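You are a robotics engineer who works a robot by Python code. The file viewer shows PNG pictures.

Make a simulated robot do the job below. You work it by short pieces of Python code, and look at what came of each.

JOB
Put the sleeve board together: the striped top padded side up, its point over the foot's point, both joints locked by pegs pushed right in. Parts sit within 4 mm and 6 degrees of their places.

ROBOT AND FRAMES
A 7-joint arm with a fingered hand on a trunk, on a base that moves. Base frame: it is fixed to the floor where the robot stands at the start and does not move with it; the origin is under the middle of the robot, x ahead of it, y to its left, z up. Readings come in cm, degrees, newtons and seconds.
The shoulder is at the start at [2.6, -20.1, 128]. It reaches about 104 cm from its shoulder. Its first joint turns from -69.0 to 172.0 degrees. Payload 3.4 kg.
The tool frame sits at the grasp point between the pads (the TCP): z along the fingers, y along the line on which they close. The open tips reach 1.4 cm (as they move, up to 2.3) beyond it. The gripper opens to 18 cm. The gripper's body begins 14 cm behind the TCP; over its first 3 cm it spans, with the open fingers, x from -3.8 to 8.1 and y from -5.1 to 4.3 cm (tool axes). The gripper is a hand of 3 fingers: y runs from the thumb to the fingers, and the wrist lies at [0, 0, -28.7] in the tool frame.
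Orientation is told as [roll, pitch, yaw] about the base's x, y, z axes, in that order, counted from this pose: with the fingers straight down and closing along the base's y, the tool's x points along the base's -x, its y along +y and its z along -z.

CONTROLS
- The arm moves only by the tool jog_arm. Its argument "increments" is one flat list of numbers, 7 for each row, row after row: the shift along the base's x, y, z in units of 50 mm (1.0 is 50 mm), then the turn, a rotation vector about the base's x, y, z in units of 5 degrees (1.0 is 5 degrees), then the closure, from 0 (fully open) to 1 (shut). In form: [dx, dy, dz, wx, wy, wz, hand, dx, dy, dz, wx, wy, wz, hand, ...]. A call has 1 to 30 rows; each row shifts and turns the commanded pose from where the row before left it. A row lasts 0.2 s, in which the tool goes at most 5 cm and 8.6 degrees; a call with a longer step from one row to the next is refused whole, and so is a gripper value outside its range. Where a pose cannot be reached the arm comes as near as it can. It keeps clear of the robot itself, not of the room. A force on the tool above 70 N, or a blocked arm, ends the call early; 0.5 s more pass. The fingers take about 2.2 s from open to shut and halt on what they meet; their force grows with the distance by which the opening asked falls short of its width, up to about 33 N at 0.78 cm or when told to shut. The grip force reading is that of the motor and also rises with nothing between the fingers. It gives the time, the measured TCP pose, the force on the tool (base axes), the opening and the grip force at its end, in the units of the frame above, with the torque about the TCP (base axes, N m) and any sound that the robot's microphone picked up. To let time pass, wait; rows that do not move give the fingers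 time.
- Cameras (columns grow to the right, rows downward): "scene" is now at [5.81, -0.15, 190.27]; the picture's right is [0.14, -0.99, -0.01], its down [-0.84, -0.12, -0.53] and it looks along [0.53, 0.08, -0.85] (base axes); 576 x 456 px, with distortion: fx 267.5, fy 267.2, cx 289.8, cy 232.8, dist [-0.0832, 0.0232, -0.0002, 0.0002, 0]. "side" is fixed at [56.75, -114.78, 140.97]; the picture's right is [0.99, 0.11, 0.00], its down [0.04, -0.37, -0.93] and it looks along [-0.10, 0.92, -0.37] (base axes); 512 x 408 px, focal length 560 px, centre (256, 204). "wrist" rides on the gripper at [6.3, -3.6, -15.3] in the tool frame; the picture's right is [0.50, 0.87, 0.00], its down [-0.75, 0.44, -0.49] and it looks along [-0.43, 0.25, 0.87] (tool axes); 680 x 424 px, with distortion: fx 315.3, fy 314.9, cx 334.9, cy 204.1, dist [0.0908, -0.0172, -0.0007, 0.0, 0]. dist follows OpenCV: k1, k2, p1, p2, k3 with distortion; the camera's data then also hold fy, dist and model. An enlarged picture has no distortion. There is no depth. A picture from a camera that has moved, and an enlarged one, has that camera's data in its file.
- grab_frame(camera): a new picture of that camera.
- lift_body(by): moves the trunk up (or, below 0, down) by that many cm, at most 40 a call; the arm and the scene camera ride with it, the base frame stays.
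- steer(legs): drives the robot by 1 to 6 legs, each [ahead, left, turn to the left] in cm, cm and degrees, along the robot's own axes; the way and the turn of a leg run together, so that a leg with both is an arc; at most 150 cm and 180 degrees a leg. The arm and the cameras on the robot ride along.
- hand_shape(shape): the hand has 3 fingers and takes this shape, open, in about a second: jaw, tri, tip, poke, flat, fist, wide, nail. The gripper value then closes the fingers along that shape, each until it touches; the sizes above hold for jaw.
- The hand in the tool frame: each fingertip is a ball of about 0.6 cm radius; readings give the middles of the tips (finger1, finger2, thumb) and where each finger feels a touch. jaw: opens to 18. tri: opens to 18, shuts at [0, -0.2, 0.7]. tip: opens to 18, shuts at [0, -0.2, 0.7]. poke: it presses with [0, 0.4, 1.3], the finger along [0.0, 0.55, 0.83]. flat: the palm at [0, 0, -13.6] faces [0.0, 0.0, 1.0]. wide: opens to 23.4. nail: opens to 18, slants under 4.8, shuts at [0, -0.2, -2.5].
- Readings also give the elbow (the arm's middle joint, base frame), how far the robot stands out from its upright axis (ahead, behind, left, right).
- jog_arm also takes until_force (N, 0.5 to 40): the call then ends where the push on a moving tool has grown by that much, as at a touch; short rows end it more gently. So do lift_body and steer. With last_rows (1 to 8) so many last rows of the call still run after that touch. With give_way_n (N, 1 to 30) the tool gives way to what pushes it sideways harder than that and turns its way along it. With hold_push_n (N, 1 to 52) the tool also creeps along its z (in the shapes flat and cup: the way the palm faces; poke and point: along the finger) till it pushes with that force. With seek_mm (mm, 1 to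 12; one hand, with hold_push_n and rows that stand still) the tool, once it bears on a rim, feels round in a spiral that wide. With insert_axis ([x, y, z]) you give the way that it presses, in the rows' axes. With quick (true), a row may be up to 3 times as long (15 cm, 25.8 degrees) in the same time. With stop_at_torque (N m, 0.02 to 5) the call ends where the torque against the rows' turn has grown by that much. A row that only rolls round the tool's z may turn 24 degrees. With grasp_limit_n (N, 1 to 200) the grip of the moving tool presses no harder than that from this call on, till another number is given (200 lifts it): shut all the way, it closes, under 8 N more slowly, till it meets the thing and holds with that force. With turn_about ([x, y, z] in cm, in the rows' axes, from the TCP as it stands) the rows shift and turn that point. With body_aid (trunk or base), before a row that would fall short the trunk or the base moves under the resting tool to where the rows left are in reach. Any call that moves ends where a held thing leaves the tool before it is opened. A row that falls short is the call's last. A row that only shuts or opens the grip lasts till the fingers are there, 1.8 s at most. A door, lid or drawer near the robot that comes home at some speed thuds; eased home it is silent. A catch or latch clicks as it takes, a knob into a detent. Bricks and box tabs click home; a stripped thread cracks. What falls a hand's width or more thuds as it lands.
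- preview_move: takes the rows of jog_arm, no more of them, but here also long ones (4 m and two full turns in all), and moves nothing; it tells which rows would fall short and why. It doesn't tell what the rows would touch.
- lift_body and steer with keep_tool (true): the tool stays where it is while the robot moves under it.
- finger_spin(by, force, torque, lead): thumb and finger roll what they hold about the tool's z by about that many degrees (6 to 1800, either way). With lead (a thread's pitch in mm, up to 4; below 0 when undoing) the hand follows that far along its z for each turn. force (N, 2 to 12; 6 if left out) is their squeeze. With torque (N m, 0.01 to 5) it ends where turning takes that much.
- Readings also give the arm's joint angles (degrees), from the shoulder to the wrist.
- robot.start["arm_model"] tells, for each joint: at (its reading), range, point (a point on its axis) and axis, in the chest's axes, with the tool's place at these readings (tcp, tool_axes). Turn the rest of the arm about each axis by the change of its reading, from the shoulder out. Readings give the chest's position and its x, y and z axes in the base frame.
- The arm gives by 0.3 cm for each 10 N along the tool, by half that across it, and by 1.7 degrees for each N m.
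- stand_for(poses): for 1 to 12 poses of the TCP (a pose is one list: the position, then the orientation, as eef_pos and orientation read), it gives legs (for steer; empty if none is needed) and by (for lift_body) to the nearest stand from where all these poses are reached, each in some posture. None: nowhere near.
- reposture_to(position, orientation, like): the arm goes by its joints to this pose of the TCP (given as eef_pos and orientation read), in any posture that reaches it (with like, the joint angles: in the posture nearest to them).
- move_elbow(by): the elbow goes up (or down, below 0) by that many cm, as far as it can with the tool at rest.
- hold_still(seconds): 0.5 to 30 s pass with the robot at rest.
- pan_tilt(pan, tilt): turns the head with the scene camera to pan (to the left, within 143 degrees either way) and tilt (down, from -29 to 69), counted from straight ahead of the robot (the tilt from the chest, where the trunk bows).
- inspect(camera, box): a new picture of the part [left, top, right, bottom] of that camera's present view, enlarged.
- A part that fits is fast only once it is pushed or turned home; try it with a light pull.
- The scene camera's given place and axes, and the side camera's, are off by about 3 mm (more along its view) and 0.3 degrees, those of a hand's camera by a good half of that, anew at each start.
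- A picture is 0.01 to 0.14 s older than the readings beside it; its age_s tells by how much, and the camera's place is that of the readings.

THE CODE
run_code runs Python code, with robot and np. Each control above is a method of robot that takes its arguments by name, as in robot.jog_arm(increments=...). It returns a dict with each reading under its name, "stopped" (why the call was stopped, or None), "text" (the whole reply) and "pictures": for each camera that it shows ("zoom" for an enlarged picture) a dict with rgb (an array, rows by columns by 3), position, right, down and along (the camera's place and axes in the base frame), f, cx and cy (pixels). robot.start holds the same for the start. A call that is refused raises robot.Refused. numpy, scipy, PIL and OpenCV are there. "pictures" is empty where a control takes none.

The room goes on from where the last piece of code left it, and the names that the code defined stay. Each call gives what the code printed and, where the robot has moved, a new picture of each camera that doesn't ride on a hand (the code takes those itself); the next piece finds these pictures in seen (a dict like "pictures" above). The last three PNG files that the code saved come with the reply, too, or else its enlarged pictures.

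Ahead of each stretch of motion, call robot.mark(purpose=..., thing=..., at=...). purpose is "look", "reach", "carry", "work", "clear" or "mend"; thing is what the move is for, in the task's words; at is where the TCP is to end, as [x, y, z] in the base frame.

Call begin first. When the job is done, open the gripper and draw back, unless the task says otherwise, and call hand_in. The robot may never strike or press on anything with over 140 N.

Request:
begin()

```text
The code runs in /workdir/runs/start0.
clock: 0.0
eef_pos: [33.14, -39.12, 109.29]
orientation: [0.1, 0.1, 0.0]
ft_force: [-0.2, 0.6, 0.2]
torque: [-0.01, -0.01, 0.01]
finger_gap: 17.99
finger_force: 0.0
shape: jaw
fingertips: [[8.24, 4.81, 0.78], [-8.31, 4.87, 0.65], [0.02, -9.49, 0.67]]
joint angles: [21.2, 101.1, -10.4, 120.4, -76.2, 93.3, 117.8]
elbow: [3.1, -58.11, 135.39]
trunk travel left (down, up): [-38.7, 15.6]
robot x, y, heading: [0.14, 0.42, -0.1]
stands out: [42.3, 25.6, 23.6, 66.5]
chest position: [0.8, -0.77, 128.07]
chest axes: [[0.9998, 0.0001, -0.0207], [0.0, 1.0, 0.0059], [0.0207, -0.0059, 0.9998]]
head pan, tilt: [8.1, 57.8]
at 0 s; pictures: scene, side
```

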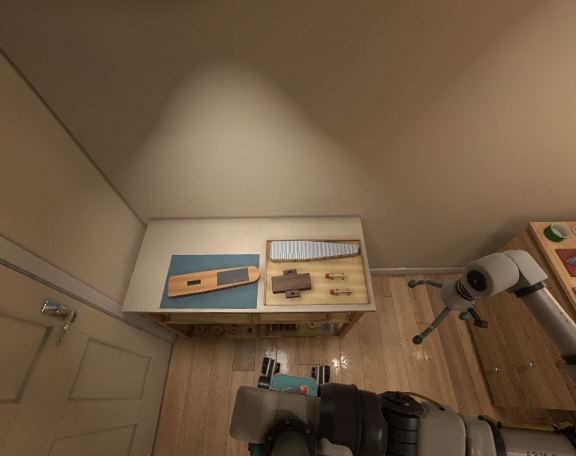

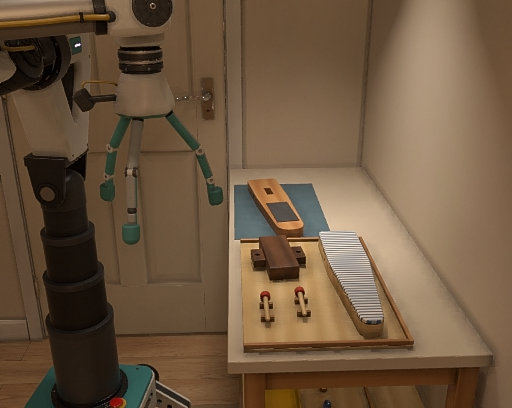

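```python
print(robot.start.keys())
for k,v in robot.start.items():
    if k not in ('pictures','text'): print(k, v)
for k,v in robot.start['pictures'].items():
    print(k, {a:b for a,b in v.items() if a!='rgb'})
r1=robot.inspect(camera='scene', box=[155,235,275,325])
r2=robot.inspect(camera='scene', box=[255,230,375,320])
r3=robot.inspect(camera='side', box=[225,215,425,365])
for r in (r1,r2,r3):
    print({a:b for a,b in r['pictures']['zoom'].items() if a!='rgb'}, r['pictures']['zoom']['rgb'].shape)
```

```text
dict_keys(['stopped', 'text', 'clock', 'eef_pos', 'orientation', 'ft_force', 'torque', 'finger_gap', 'finger_force', 'shape', 'fingertips', 'joint angles', 'elbow', 'trunk travel left (down, up)', 'robot x, y, heading', 'stands out', 'chest position', 'chest axes', 'head pan, tilt', 'pictures', 'arm_model'])
stopped None
clock 0.0
eef_pos [33.14, -39.12, 109.29]
orientation [0.1, 0.1, 0.0]
ft_force [-0.2, 0.6, 0.2]
torque [-0.01, -0.01, 0.01]
finger_gap 17.99
finger_force 0.0
shape jaw
fingertips [[8.24, 4.81, 0.78], [-8.31, 4.87, 0.65], [0.02, -9.49, 0.67]]
joint angles [21.2, 101.1, -10.4, 120.4, -76.2, 93.3, 117.8]
elbow [3.1, -58.11, 135.39]
trunk travel left (down, up) [-38.7, 15.6]
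robot x, y, heading [0.14, 0.42, -0.1]
stands out [42.3, 25.6, 23.6, 66.5]
chest position [0.8, -0.77, 128.07]
chest axes [[0.9998, 0.0001, -0.0207], [0.0, 1.0, 0.0059], [0.0207, -0.0059, 0.9998]]
head pan, tilt [8.1, 57.8]
arm_model {'at': [21.19, 101.1, -10.43, 120.38, -76.21, 93.27, 117.85], 'range': [[-66.0, 170.0], [-23.0, 147.0], [-147.0, 147.0], [2.0, 144.0], [-164.0, 164.0], [-115.0, 115.0], [-172.0, 172.0]], 'point': [[1.83, -11.85, 0.13], [1.83, -19.34, 0.17], [1.02, -30.66, 2.31], [2.29, -57.17, 7.91], [13.71, -54.64, 9.55], [31.9, -37.5, 11.14], [32.02, -37.56, 5.64]], 'axis': [[-0.0001, -1.0, 0.0059], [-0.9319, -0.002, -0.3627], [-0.0699, -0.9802, 0.1851], [-0.1813, 0.195, 0.9639], [0.8816, 0.4665, 0.0715], [-0.4664, 0.8843, -0.0194], [0.0218, -0.0105, -0.9997]], 'slides': [False, False, False, False, False, False, False], 'tcp': [32.53, -37.8, -17.57], 'tool_axes': [[-0.9998, 0.0005, -0.0218], [0.0007, 0.9999, -0.0105], [0.0218, -0.0105, -0.9997]]}
scene {'position': array([ 5.8100e+00, -1.5000e-01,  1.9027e+02]), 'right': array([ 0.1404, -0.9901, -0.006 ]), 'down': array([-0.8387, -0.1157, -0.5322]), 'along': array([ 0.5263,  0.0798, -0.8466]), 'f': 267.5, 'cx': 289.8, 'cy': 232.8, 'fy': 267.2, 'dist': array([-0.0832,  0.0232, -0.0002,  0.0002,  0.    ]), 'model': 'radial', 'age_s': 0.03}
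wrist {'position': array([ 26.89, -42.77, 124.47]), 'right': array([-4.997e-01,  8.663e-01,  1.000e-04]), 'down': array([0.7541, 0.435 , 0.492 ]), 'along': array([ 0.4262,  0.2459, -0.8705]), 'f': 315.3, 'cx': 334.9, 'cy': 204.1, 'fy': 314.9, 'dist': array([ 0.0908, -0.0172, -0.0007,  0.    ,  0.    ]), 'model': 'radial', 'age_s': 0.025}
side {'position': array([  56.75, -114.78,  140.97]), 'right': array([0.994, 0.109, 0.   ]), 'down': array([ 0.0407, -0.3715, -0.9275]), 'along': array([-0.1011,  0.922 , -0.3738]), 'f': 560.5, 'cx': 256.0, 'cy': 204.0, 'age_s': 0.042}
{'position': array([ 5.8100e+00, -1.5000e-01,  1.9027e+02]), 'right': array([ 0.1404, -0.9901, -0.006 ]), 'down': array([-0.8387, -0.1157, -0.5322]), 'along': array([ 0.5263,  0.0798, -0.8466]), 'f': 1241.0, 'cx': 644.7, 'cy': 1.1, 'age_s': 0.03} (454, 576, 3)
{'position': array([ 5.8100e+00, -1.5000e-01,  1.9027e+02]), 'right': array([ 0.1404, -0.9901, -0.006 ]), 'down': array([-0.8387, -0.1157, -0.5322]), 'along': array([ 0.5263,  0.0798, -0.8466]), 'f': 1265.7, 'cx': 166.1, 'cy': 23.7, 'age_s': 0.03} (454, 576, 3)
{'position': array([  56.75, -114.78,  140.97]), 'right': array([0.994, 0.109, 0.   ]), 'down': array([ 0.0407, -0.3715, -0.9275]), 'along': array([-0.1011,  0.922 , -0.3738]), 'f': 1434.8, 'cx': 79.4, 'cy': -16.2, 'age_s': 0.042} (408, 512, 3)
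at 0 s; pictures: 002_zoom.png, 003_zoom.png, 004_zoom.png
```

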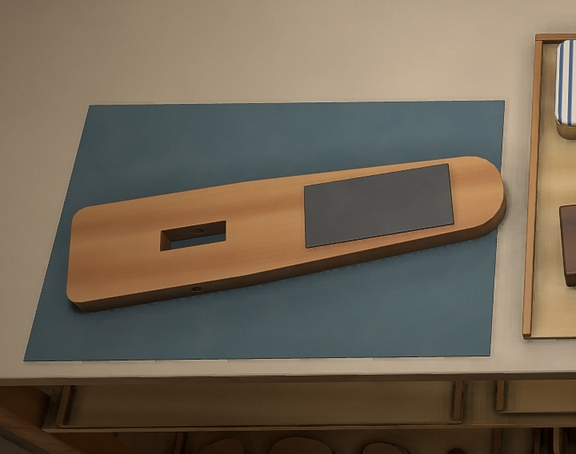

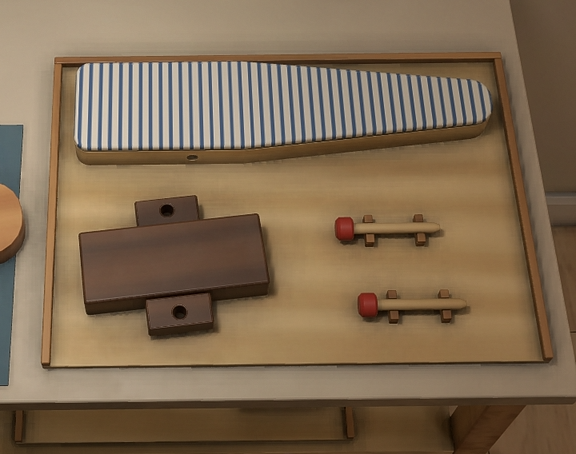

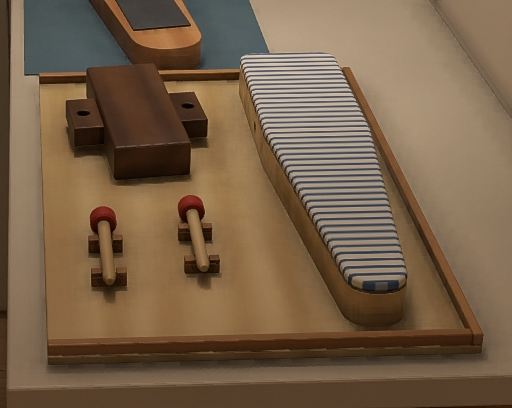

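```python
import cv2, pickle
from PIL import Image
Z={}
def zoom(name,cam,box):
    r=robot.inspect(camera=cam, box=box)
    p=r['pictures']['zoom']; Z[name]=p
    return p
def save(name,p,s=2):
    im=cv2.resize(p['rgb'],None,fx=s,fy=s,interpolation=cv2.INTER_CUBIC)
    Image.fromarray(im).save(name+'.png')
zoom('s_post','scene',[262,258,326,308])
zoom('s_mort','scene',[160,262,224,312])
zoom('d_post','side',[240,225,320,290])
for n in ('s_post','s_mort','d_post'):
    save(n,Z[n]); print(n,{a:b for a,b in Z[n].items() if a!='rgb'})
```

```text
s_post {'position': array([ 5.8100e+00, -1.5000e-01,  1.9027e+02]), 'right': array([ 0.1404, -0.9901, -0.006 ]), 'down': array([-0.8387, -0.1157, -0.5322]), 'along': array([ 0.5263,  0.0798, -0.8466]), 'f': 2390.9, 'cx': 250.0, 'cy': -225.1, 'age_s': 0.03}
s_mort {'position': array([ 5.8100e+00, -1.5000e-01,  1.9027e+02]), 'right': array([ 0.1404, -0.9901, -0.006 ]), 'down': array([-0.8387, -0.1157, -0.5322]), 'along': array([ 0.5263,  0.0798, -0.8466]), 'f': 2298.4, 'cx': 1145.0, 'cy': -249.1, 'age_s': 0.03}
d_post {'position': array([  56.75, -114.78,  140.97]), 'right': array([0.994, 0.109, 0.   ]), 'down': array([ 0.0407, -0.3715, -0.9275]), 'along': array([-0.1011,  0.922 , -0.3738]), 'f': 3518.1, 'cx': 105.4, 'cy': -131.8, 'age_s': 0.042}
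at 0 s; pictures: s_post.png, s_mort.png, d_post.png
```

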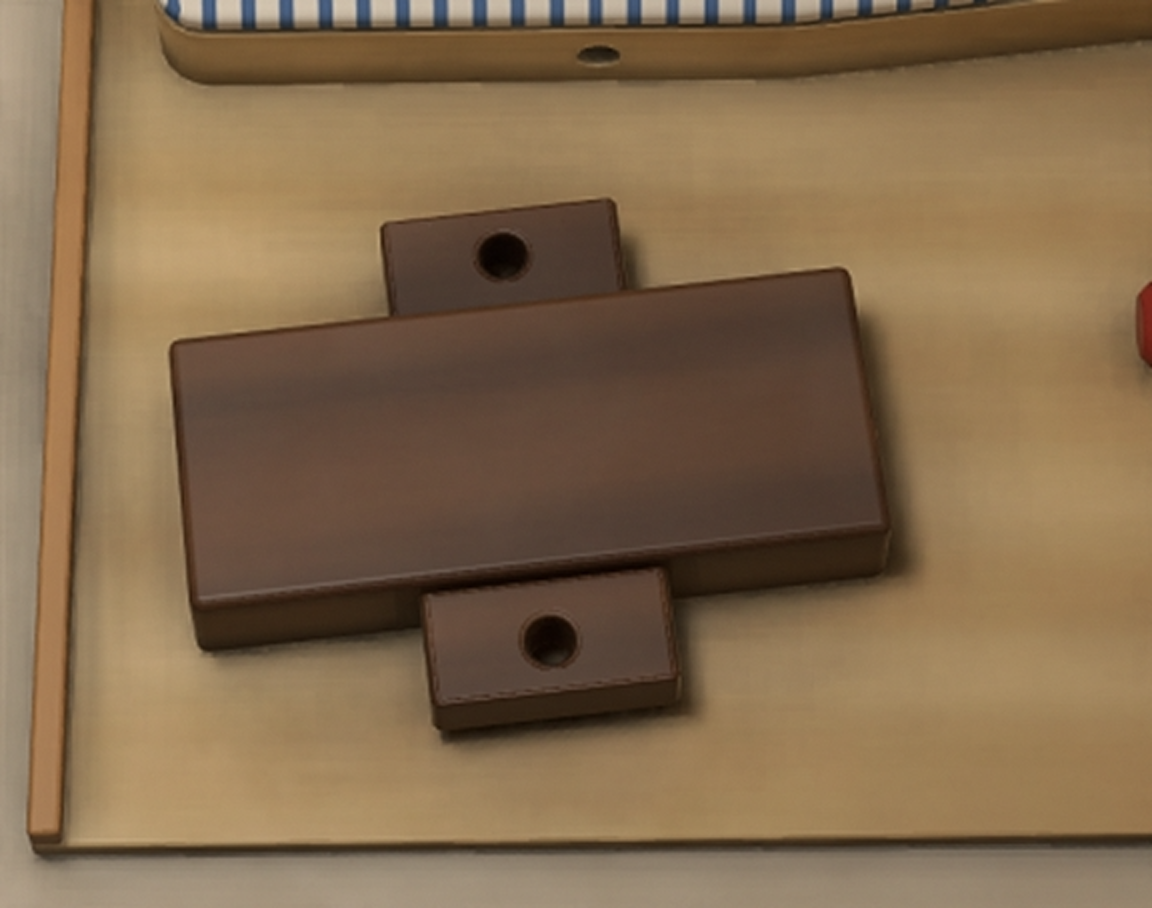

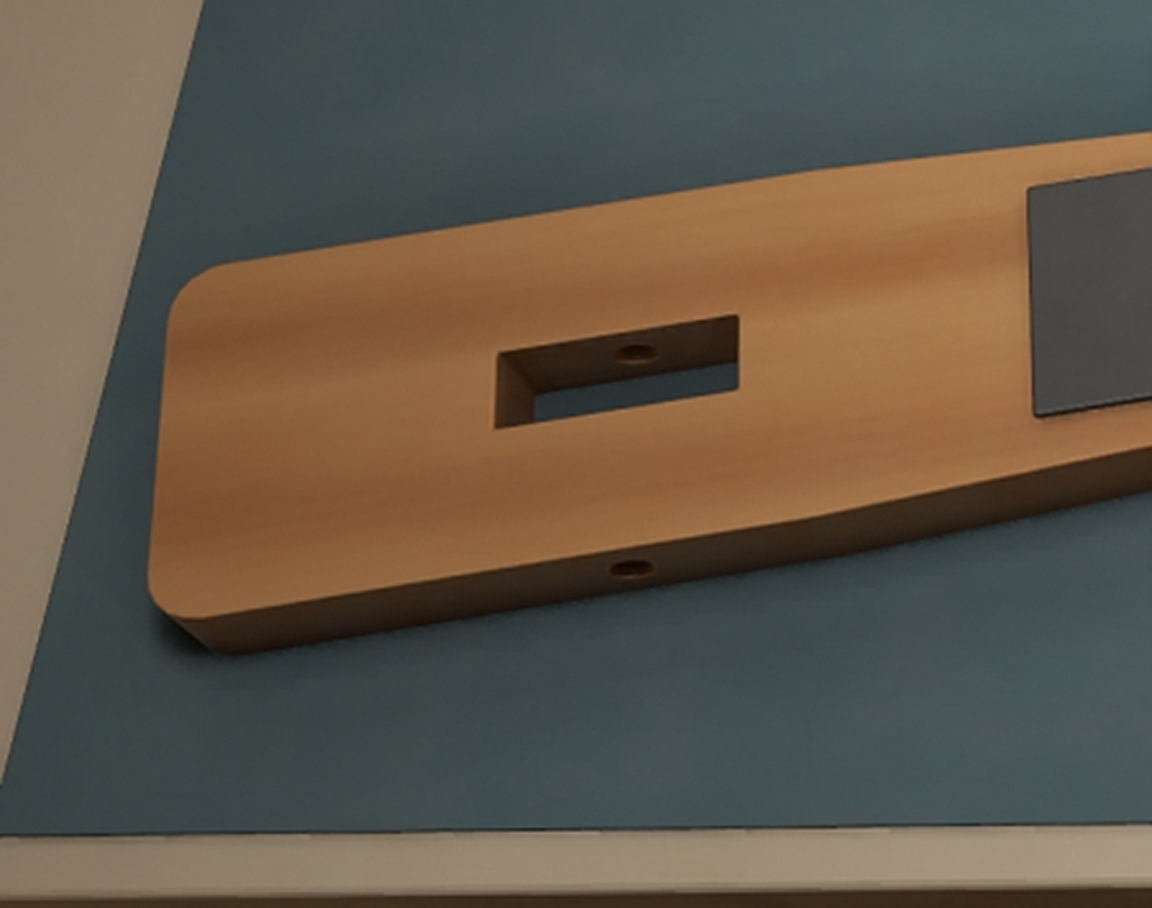

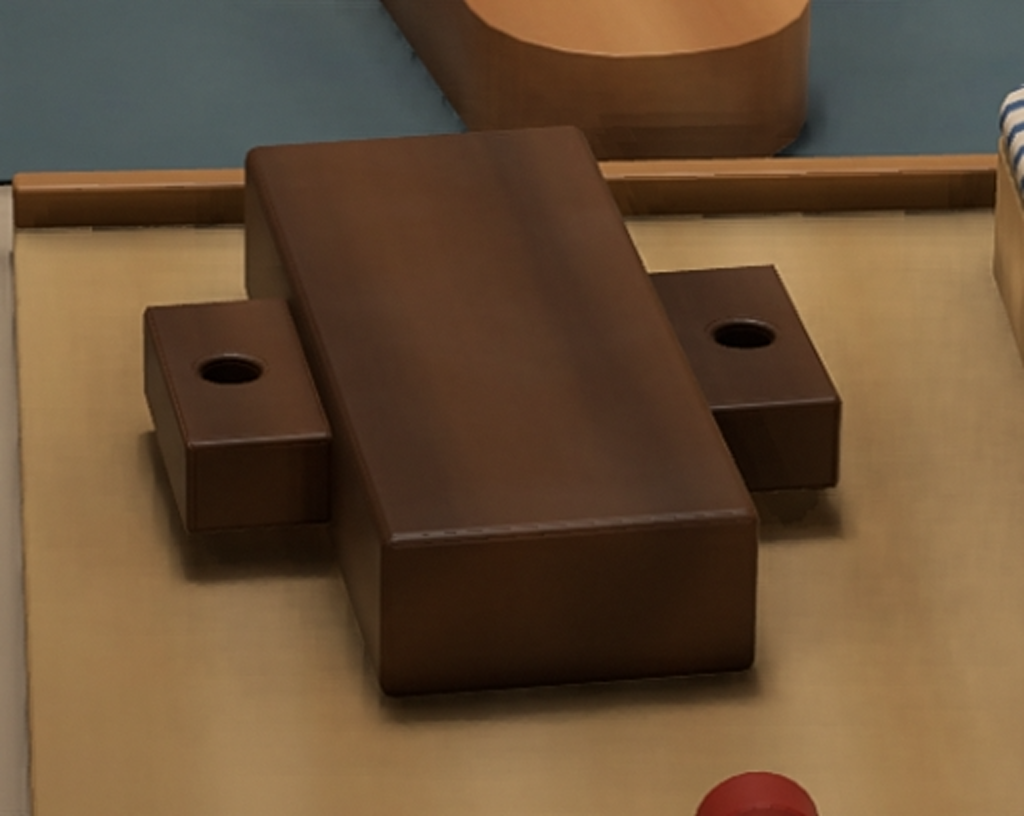

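```python
zoom('s_peg','scene',[312,262,368,306])
zoom('d_peg','side',[245,275,325,338])
zoom('d_foot','side',[232,170,322,242])
for n in ('s_peg','d_peg','d_foot'):
    save(n,Z[n]); print(n,{a:b for a,b in Z[n].items() if a in('f','cx','cy')})
```

```text
s_peg {'f': 2703.6, 'cx': -224.7, 'cy': -296.4}
d_peg {'f': 3587.1, 'cx': 70.4, 'cy': -452.0}
d_foot {'f': 3176.1, 'cx': 137.0, 'cy': 192.7}
at 0 s; pictures: s_peg.png, d_peg.png, d_foot.png
```

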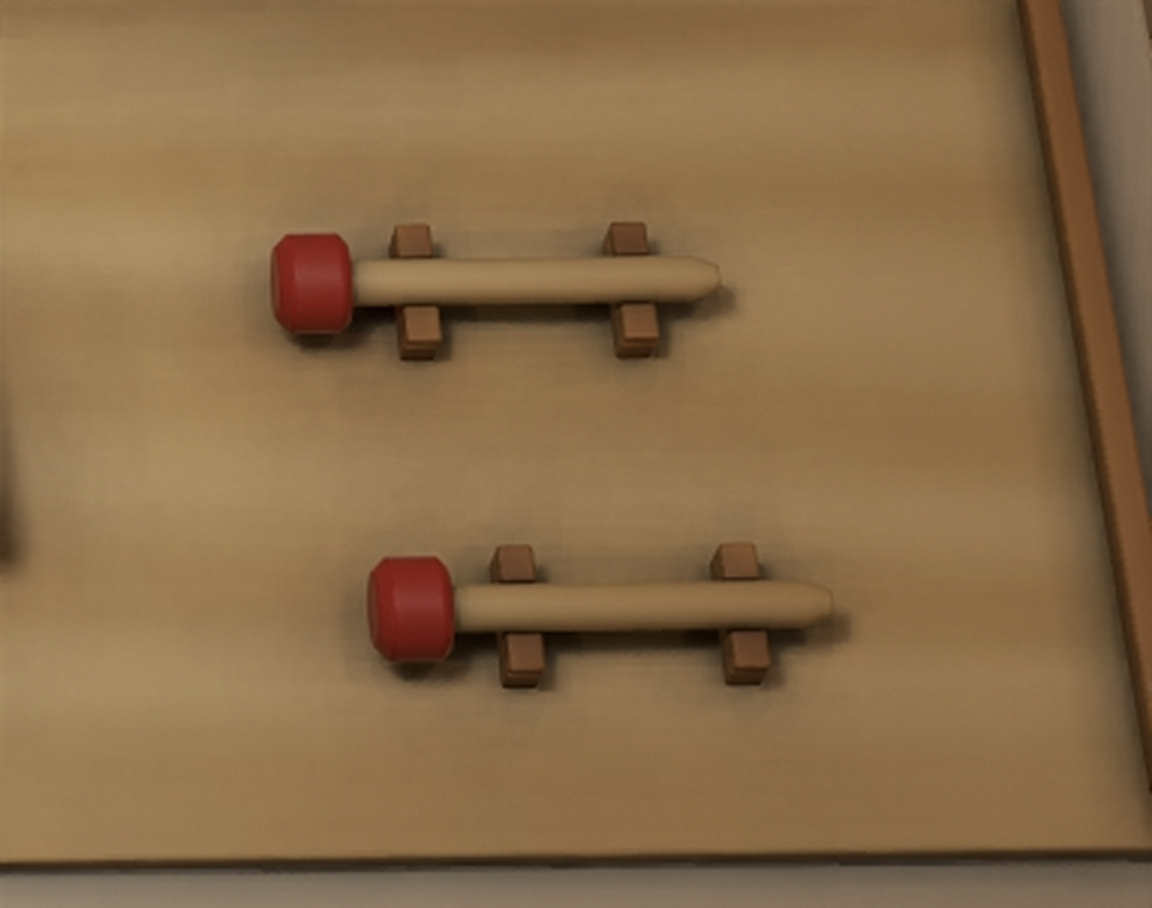

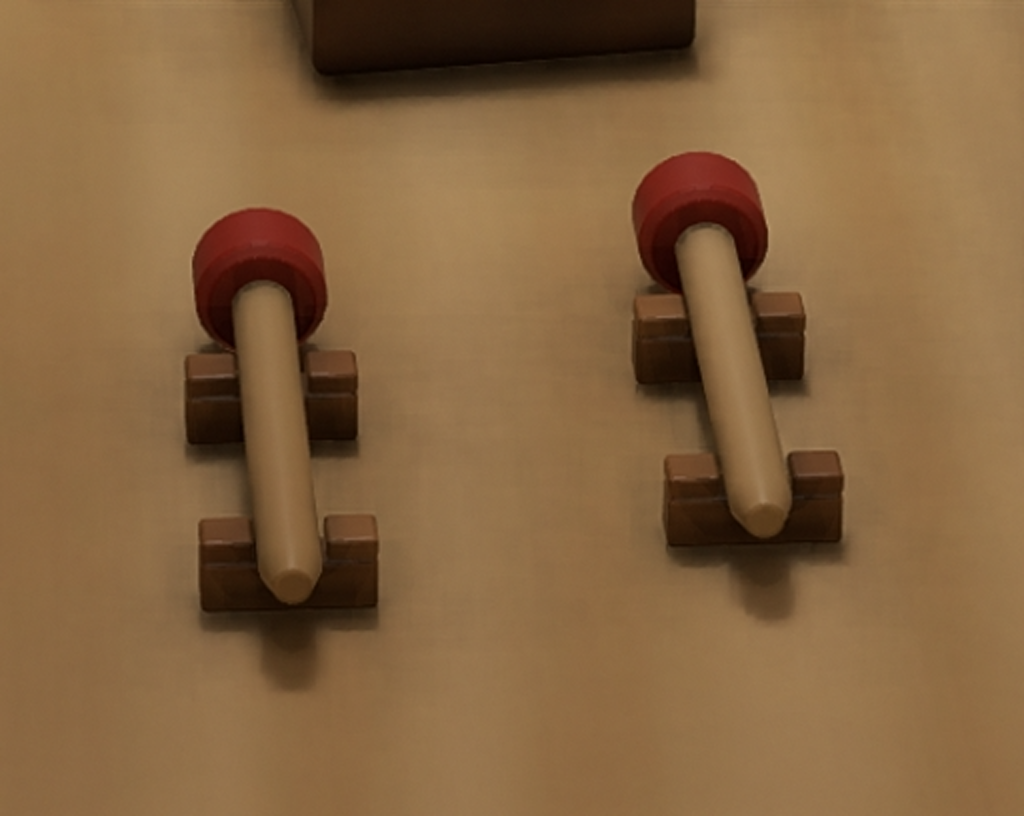

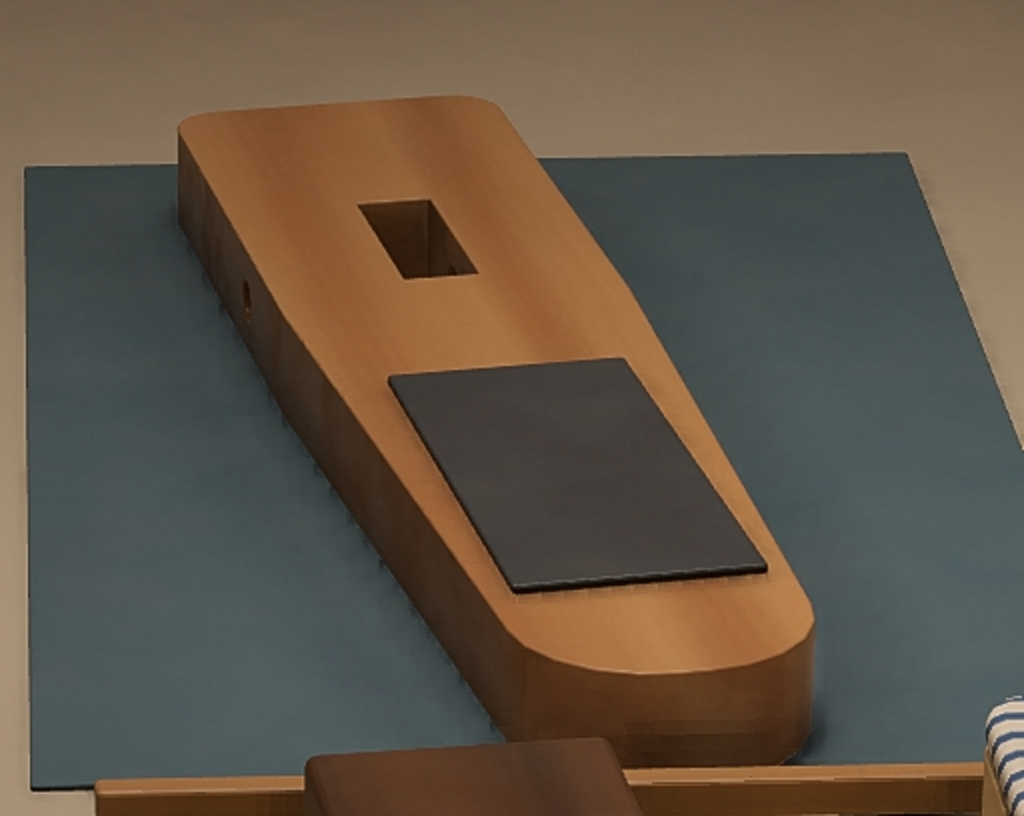

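```python
zoom('s_top','scene',[262,225,368,285])
zoom('d_top','side',[295,222,415,345])
zoom('s_foot2','scene',[205,250,269,300])
for n in ('s_top','d_top','s_foot2'):
    save(n,Z[n]); print(n,{a:b for a,b in Z[n].items() if a in('f','cx','cy')})
```

```text
s_top {'f': 1441.3, 'cx': 150.1, 'cy': 106.0}
d_top {'f': 1859.2, 'cx': -72.4, 'cy': -59.7}
s_foot2 {'f': 2364.6, 'cx': 760.0, 'cy': -150.6}
at 0 s; pictures: s_top.png, d_top.png, s_foot2.png
```

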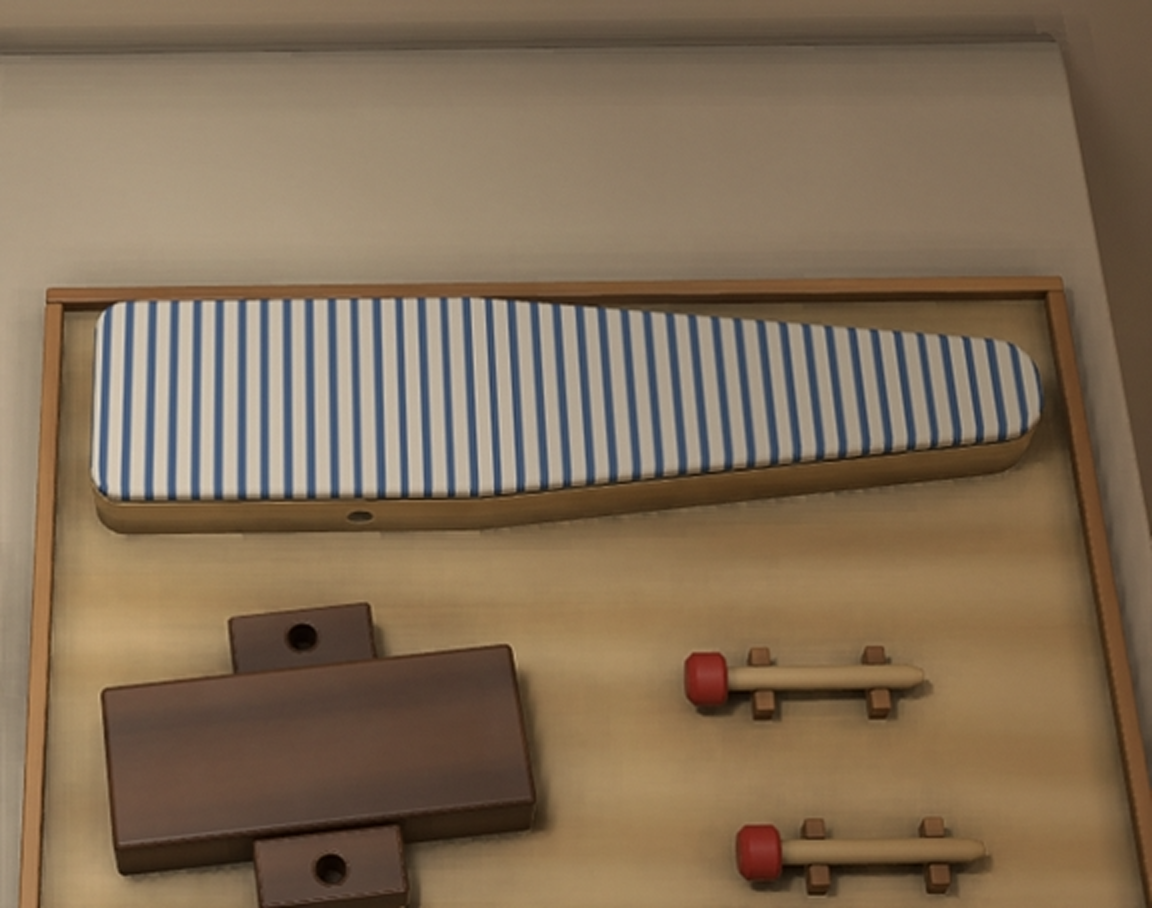

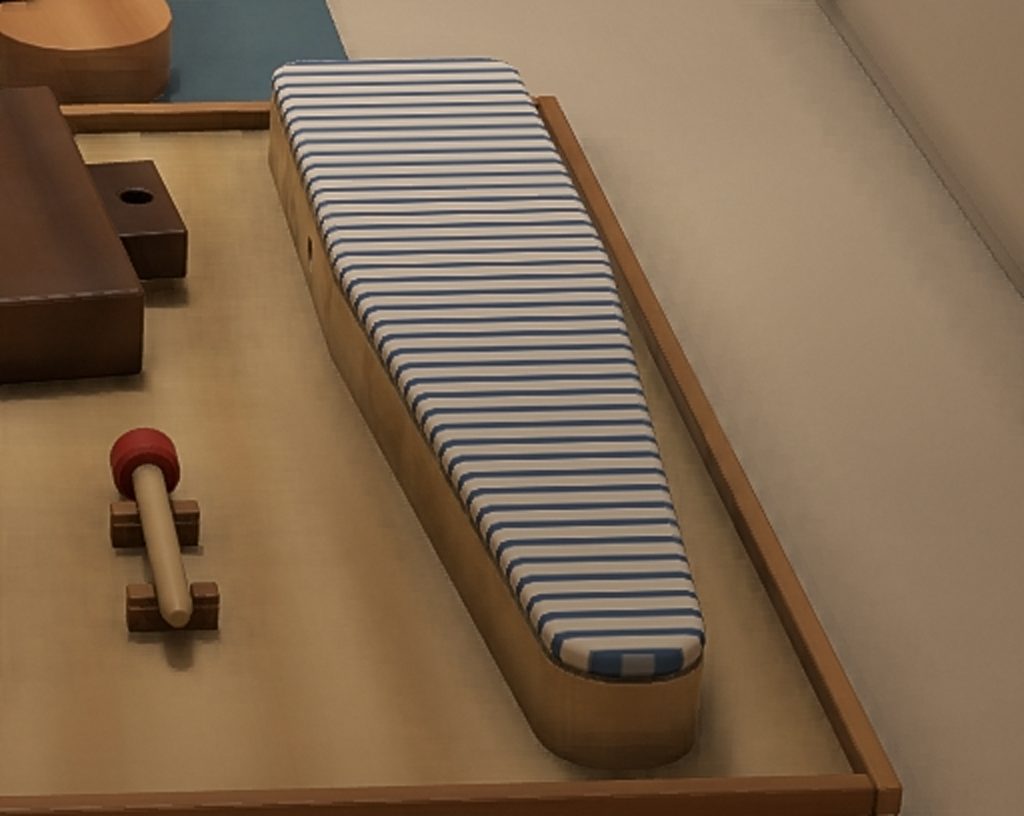

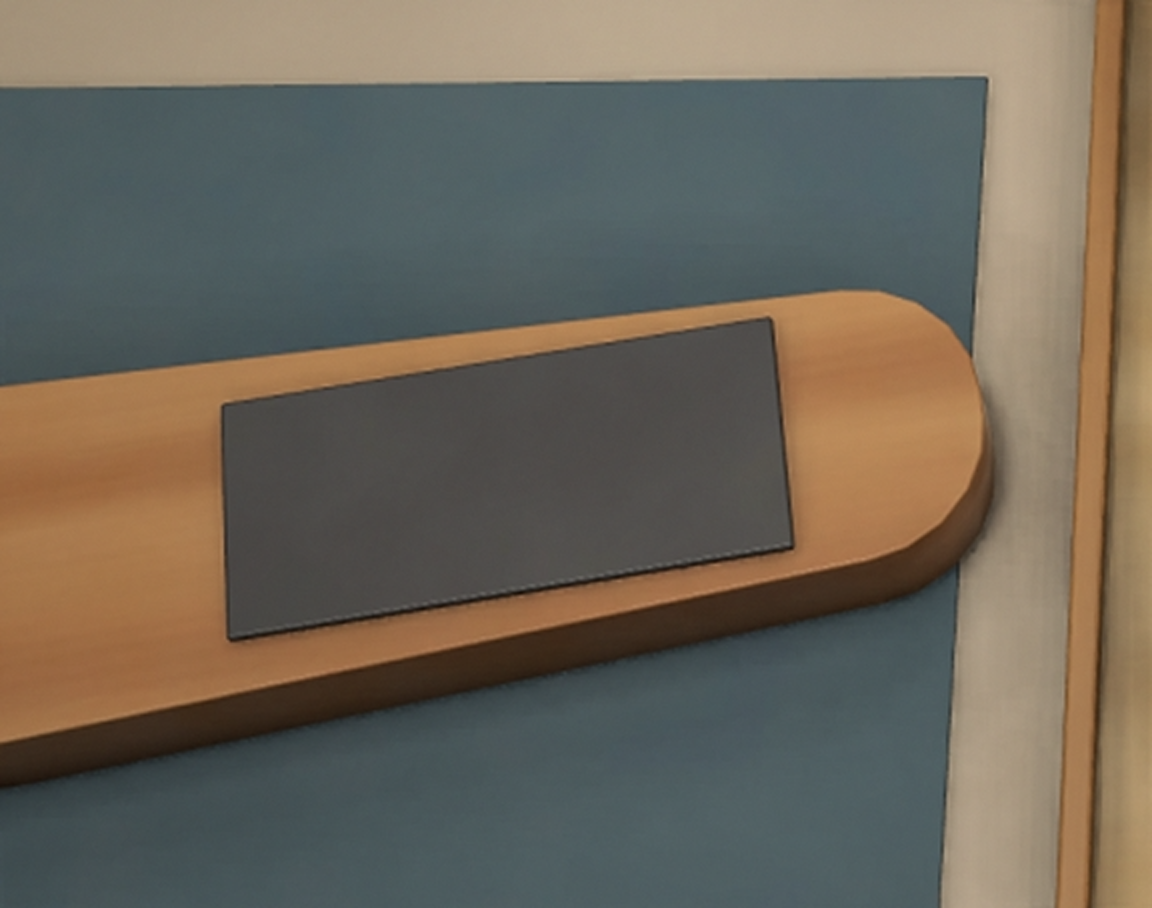

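```python
np.set_printoptions(precision=2,suppress=True,linewidth=150)
def ray(p,u,v,s=2):
    if isinstance(p,str): p=Z[p]
    u=u/s; v=v/s
    if 'dist' in p and p['dist'] is not None:
        K=np.array([[p['f'],0,p['cx']],[0,p.get('fy',p['f']),p['cy']],[0,0,1]])
        x,y=cv2.undistortPoints(np.array([[[u,v]]],float),K,np.array(p['dist'],float))[0,0]
    else:
        x=(u-p['cx'])/p['f']; y=(v-p['cy'])/p['f']
    d=x*np.array(p['right'])+y*np.array(p['down'])+np.array(p['along'])
    return np.array(p['position'],float), d/np.linalg.norm(d)
def tri(*rays):
    A=np.zeros((3,3));b=np.zeros(3)
    for o,d in rays:
        M=np.eye(3)-np.outer(d,d);A+=M;b+=M@o
    X=np.linalg.solve(A,b)
    return X,[round(float(np.linalg.norm(np.cross(X-o,d))),2) for o,d in rays]
def onz(r,z):
    o,d=r; return o+d*(z-o[2])/d[2]
def proj(p,X,s=2):
    if isinstance(p,str): p=Z[p]
    X=np.atleast_2d(X)-np.array(p['position'])
    x=X@np.array(p['right'])/(X@np.array(p['along'])); y=X@np.array(p['down'])/(X@np.array(p['along']))
    if 'dist' in p and p['dist'] is not None:
        k1,k2,p1,p2,k3=p['dist']; r2=x*x+y*y; q=1+k1*r2+k2*r2**2+k3*r2**3
        x,y=x*q+2*p1*x*y+p2*(r2+2*x*x), y*q+p1*(r2+2*y*y)+2*p2*x*y
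    return np.stack([x*p['f']+p['cx'],y*p.get('fy',p['f'])+p['cy']],-1)*s
pairs={
'post far-left':(('s_post',171,342),('d_post',579,126)),
'post near-left':(('s_post',194,605),('d_post',247,149)),
'post near-right':(('s_post',890,524),('d_post',385,543)),
'post far-right':(('s_post',849,267),('d_post',758,515)),
'post near-right bot':(('s_post',885,572),('d_post',382,696)),
'hole near':(('s_post',550,641),('d_post',231,370)),
'hole far':(('s_post',503,256),('d_post',743,334)),
'ten near L':(('s_post',434,705),('d_post',146,308)),
'ten near R':(('s_post',680,676),('d_post',189,444)),
'ten near R bot':(('s_post',679,704),('d_post',189,532)),
'ten far L':(('s_post',382,223),('d_post',774,265)),
'ten far R':(('s_post',613,198),('d_post',840,400)),
'mort NL':(('s_mort',495,429),('d_foot',357,205)),
'mort FL':(('s_mort',498,352),('d_foot',430,199)),
'mort FR':(('s_mort',739,314),('d_foot',479,273)),
'mort NR':(('s_mort',739,389),('d_foot',404,279)),
'foot hole':(('s_mort',632,569),('d_foot',247,301)),
'plate NL':(('s_foot2',229,638),('d_foot',389,377)),
'plate FL':(('s_foot2',222,405),('d_foot',624,358)),
'plate FR':(('s_foot2',772,317),('d_foot',767,566)),
'plate NR':(('s_foot2',794,545),('d_foot',513,587)),
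'top hole':(('s_top',360,516),('d_top',310,248)),
'pegN tip':(('s_peg',832,603),('d_peg',293,586)),
'pegF tip':(('s_peg',720,279),('d_peg',765,519)),
'pegN head':(('s_peg',411,609),('d_peg',260,280)),
'pegF head':(('s_peg',312,284),('d_peg',700,222)),
'mat FR':(('s_foot2',988,77),('d_top',400,170)),
'mat NL':(('s_mort',0,0),('d_foot',25,168)),
}
P={}
for k,(a,b) in pairs.items():
    X,e=tri(ray(*a),ray(*b)); P[k]=X; print(k,X,e)
```

```text
post far-left [50.16 14.98 80.22] [0.13, 0.13]
post near-left [43.6  13.24 80.19] [0.16, 0.16]
post near-right [47.84 -3.03 80.24] [0.21, 0.21]
post far-right [54.41 -1.35 80.27] [0.14, 0.14]
post near-right bot [47.81 -3.1  77.13] [0.19, 0.19]
hole near [44.15  4.74 79.54] [0.13, 0.13]
hole far [53.82  7.24 79.59] [0.13, 0.13]
ten near L [42.22  7.25 79.5 ] [0.13, 0.13]
ten near R [43.71  1.55 79.59] [0.13, 0.13]
ten near R bot [43.68  1.53 77.73] [0.1, 0.1]
ten far L [54.31 10.38 79.56] [0.13, 0.13]
ten far R [55.76  4.72 79.57] [0.14, 0.14]
mort NL [40.97 51.53 79.16] [0.13, 0.13]
mort FL [42.97 52.16 79.19] [0.13, 0.13]
mort FR [44.8  46.34 79.25] [0.12, 0.12]
mort NR [42.83 45.68 79.25] [0.14, 0.14]
foot hole [38.34 47.47 77.73] [0.14, 0.14]
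plate NL [43.13 37.92 79.49] [0.13, 0.13]
plate FL [49.12 39.86 79.52] [0.12, 0.12]
plate FR [53.37 26.57 79.55] [0.14, 0.14]
plate NR [47.38 24.64 79.56] [0.16, 0.16]
top hole [60.15  5.64 78.67] [0.13, 0.13]
pegN tip [ 48.98 -21.09  78.4 ] [0.16, 0.16]
pegF tip [ 56.14 -18.5   78.44] [0.14, 0.14]
pegN head [ 47.63 -12.17  78.36] [0.15, 0.15]
pegF head [54.8  -9.57 78.39] [0.14, 0.14]
mat FR [64.15 23.81 73.06] [0.15, 0.15]
mat NL [38.87 59.92 83.23] [10.27, 10.27]
at 0 s; pictures: none, as the robot has not moved
```

```python
zoom('d_hand','side',[60,60,260,260])
zoom('s_base','scene',[100,290,400,456])
w=robot.grab_frame(camera='wrist')['pictures']['wrist']; Z['w0']=w
for n in ('d_hand','s_base','w0'):
    save(n,Z[n])
sc=robot.start['pictures']['scene']
for nm,uv,z in [('tab NL',(122,311),76),('tab NR',(376,310),76),('tab FL',(150,219),76),('tab FR',(360,216),76),('door base',(170,345),0),('door base2',(150,456),0),('wall base',(400,275),0),('cab',(462,290),0),('cab2',(490,420),0),('base fl',(265,358),15),('base fr',(330,366),15)]:
    print(nm,onz(ray(sc,*uv,s=1),z))
```

```text
tab NL [26.26 78.32 76.  ]
tab NR [ 42.9  -31.78  76.  ]
tab FL [75.26 86.07 76.  ]
tab FR [ 92.28 -24.59  76.  ]
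door base [23.23 86.09  0.  ]
door base2 [-37.64  76.3    0.  ]
wall base [ 97.52 -72.04   0.  ]
cab [  91.01 -119.26    0.  ]
cab2 [   7.2  -121.93    0.  ]
base fl [23.74 18.67 15.  ]
base fr [ 24.67 -20.71  15.  ]
at 0 s; pictures: d_hand.png, s_base.png, w0.png
```

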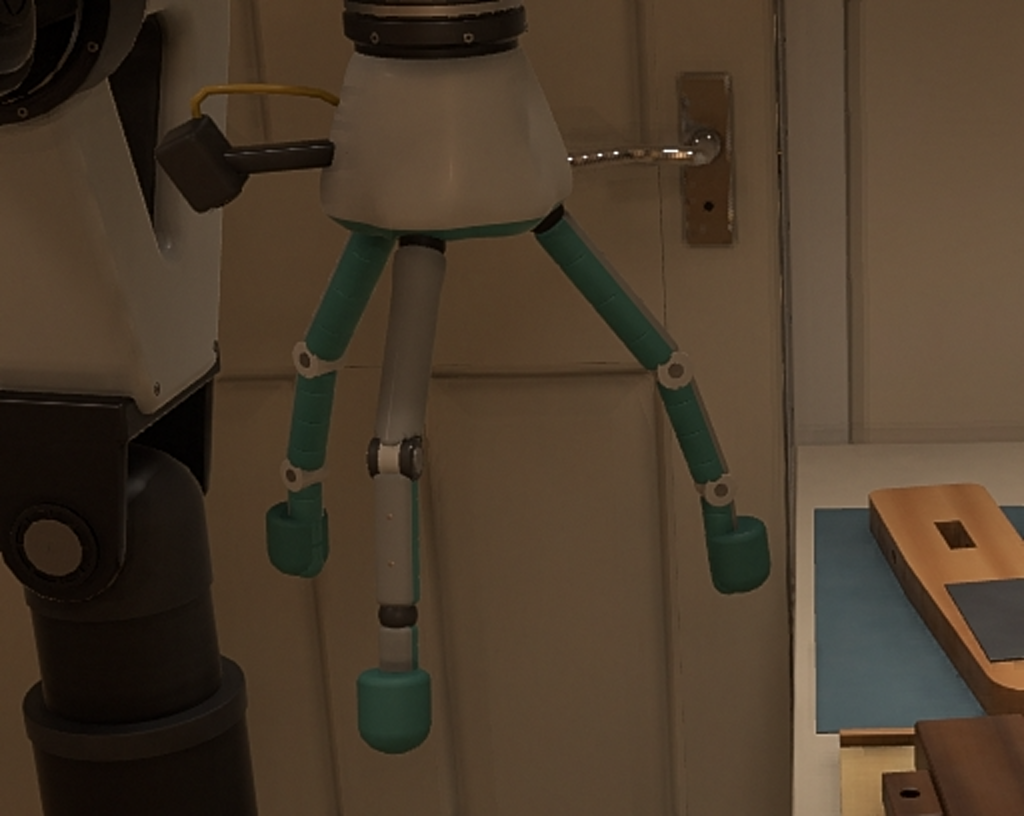

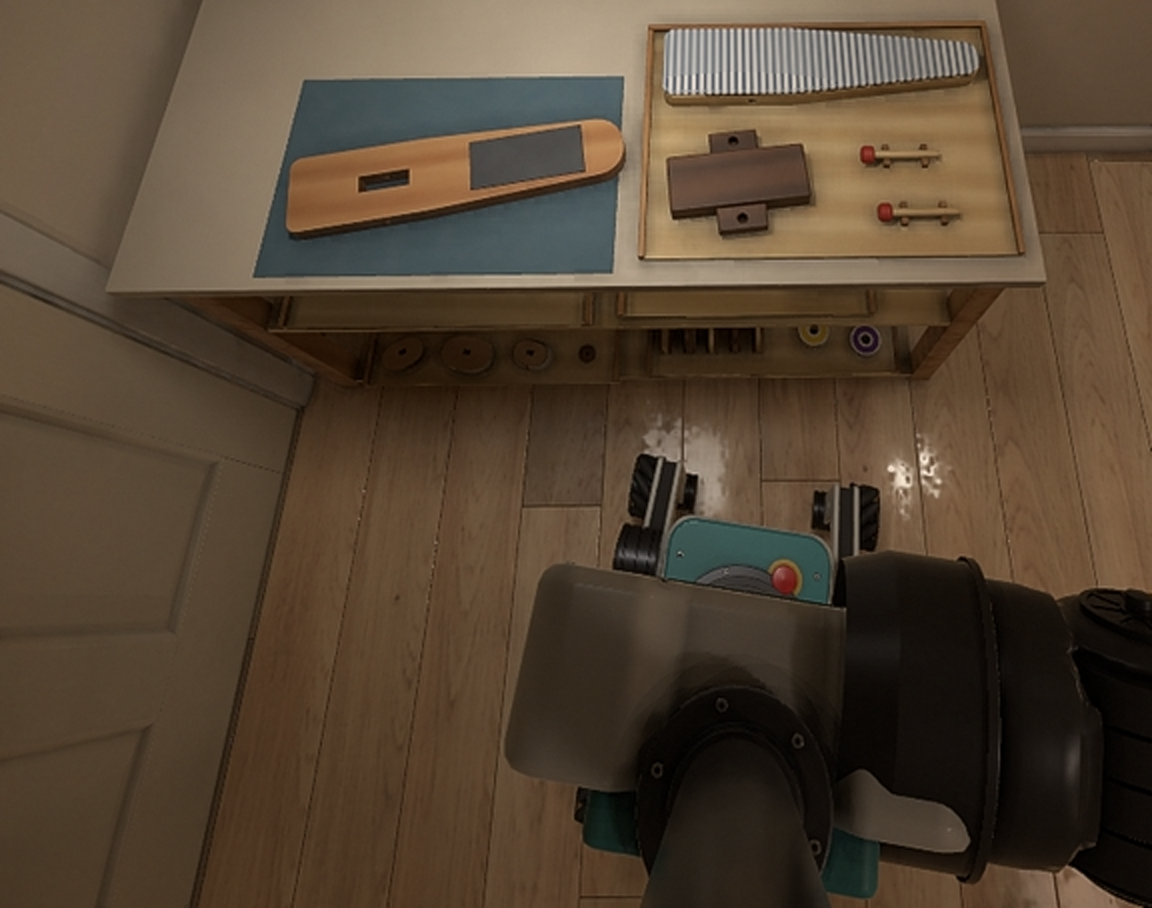

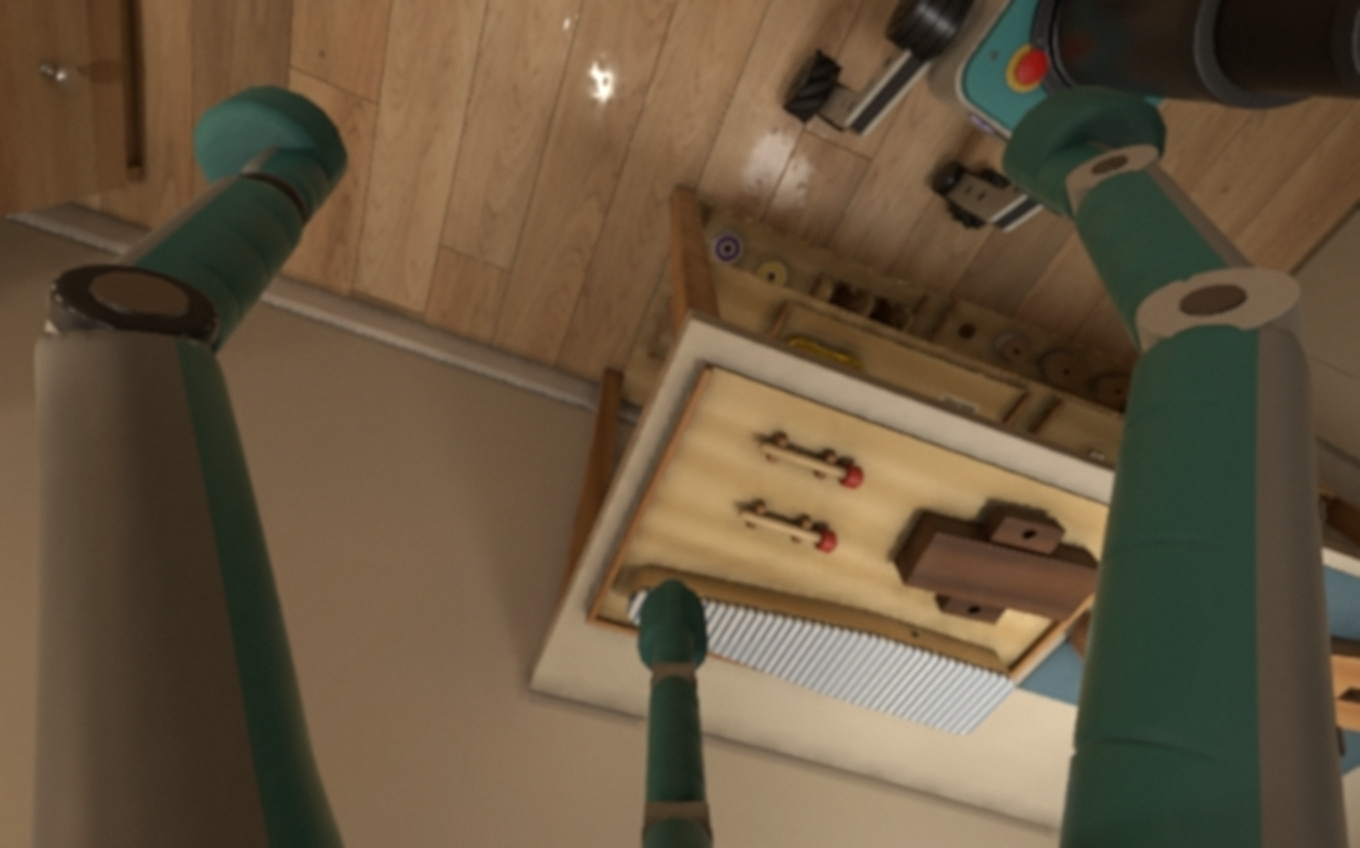

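```python
from scipy.spatial.transform import Rotation as Rot, Slerp
from scipy.optimize import least_squares
R0=np.diag([-1.,1,-1])
def Rof(o): return Rot.from_euler('xyz',o,degrees=True).as_matrix()@R0
def oof(R): return Rot.from_matrix(R@R0).as_euler('xyz',degrees=True)
am=robot.start['arm_model']
AP=np.array(am['point']);AX=np.array(am['axis']);AX/=np.linalg.norm(AX,axis=1)[:,None];Q0=np.array(am['at']);RG=np.array(am['range'])
T0=np.array(am['tcp']);TR0=np.array(am['tool_axes']).T
def fk(q):
    R=np.eye(3);t=np.zeros(3);pts=[]
    for i in range(7):
        pts.append(R@AP[i]+t)
        Ri=Rot.from_rotvec(AX[i]*np.radians(q[i]-Q0[i])).as_matrix()
        t=R@(AP[i]-Ri@AP[i])+t; R=R@Ri
    return R@T0+t,R@TR0,np.array(pts)
def chest(x,y,h,z=128.07):
    Rz=Rot.from_euler('z',h,degrees=True).as_matrix()
    return np.array([x,y,0])+Rz@np.array([0.8,-0.77,z]), Rz@np.array(robot.start['chest axes']).T
def ik(p,R,ch,q0,w=0.002):
    c,C=ch; pl=C.T@(np.array(p)-c); Rl=C.T@R
    def f(q):
        a,b,_=fk(q)
        return np.r_[a-pl,20*Rot.from_matrix(b@Rl.T).as_rotvec(),w*(q-q0)]
    s=least_squares(f,np.clip(q0,RG[:,0]+.1,RG[:,1]-.1),bounds=(RG[:,0],RG[:,1]))
    return s.x,np.linalg.norm(s.fun[:6]),fk(s.x)[2]@C.T+c
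poses={
'post grasp':[44,4.7,79.5,0,0,-75.4],
'post in':[42.3,48.7,87.5,-90,0,107.7],
'post above':[42.3,48.7,94,-90,0,107.7],
'top grasp':[66.5,2,80,0,0,-81.4],
'top place':[45,45,93,0,0,-72.3],
'peg grasp':[47.6,-12,79,0,0,-171.4],
'peg in':[31,45,78.4,0,0,-72.3],
'peg in2':[31,45,88.4,0,0,-72.3],
}
print(robot.stand_for(poses=list(poses.values())))
for k,v in poses.items():
    print(k,robot.stand_for(poses=[v])['text'])
```

```text
{'stopped': None, 'text': 'legs: [[7.5, 15.0, 0.0]]\nby: 0.0', 'legs': [[7.5, 15.0, 0.0]], 'by': 0.0, 'pictures': {}}
post grasp legs: []
by: 0.0
post in legs: [[0.0, 7.5, 0.0]]
by: -20.0
post above legs: [[0.0, 7.5, 0.0]]
by: -10.0
top grasp legs: [[7.5, 0.0, 0.0]]
by: -10.0
top place legs: [[7.5, 15.0, 0.0]]
by: -10.0
peg grasp legs: []
by: 0.0
peg in legs: [[7.5, 15.0, 0.0]]
by: 0.0
peg in2 legs: [[0.0, 15.0, 0.0]]
by: 0.0
at 0 s; pictures: scene, side
```

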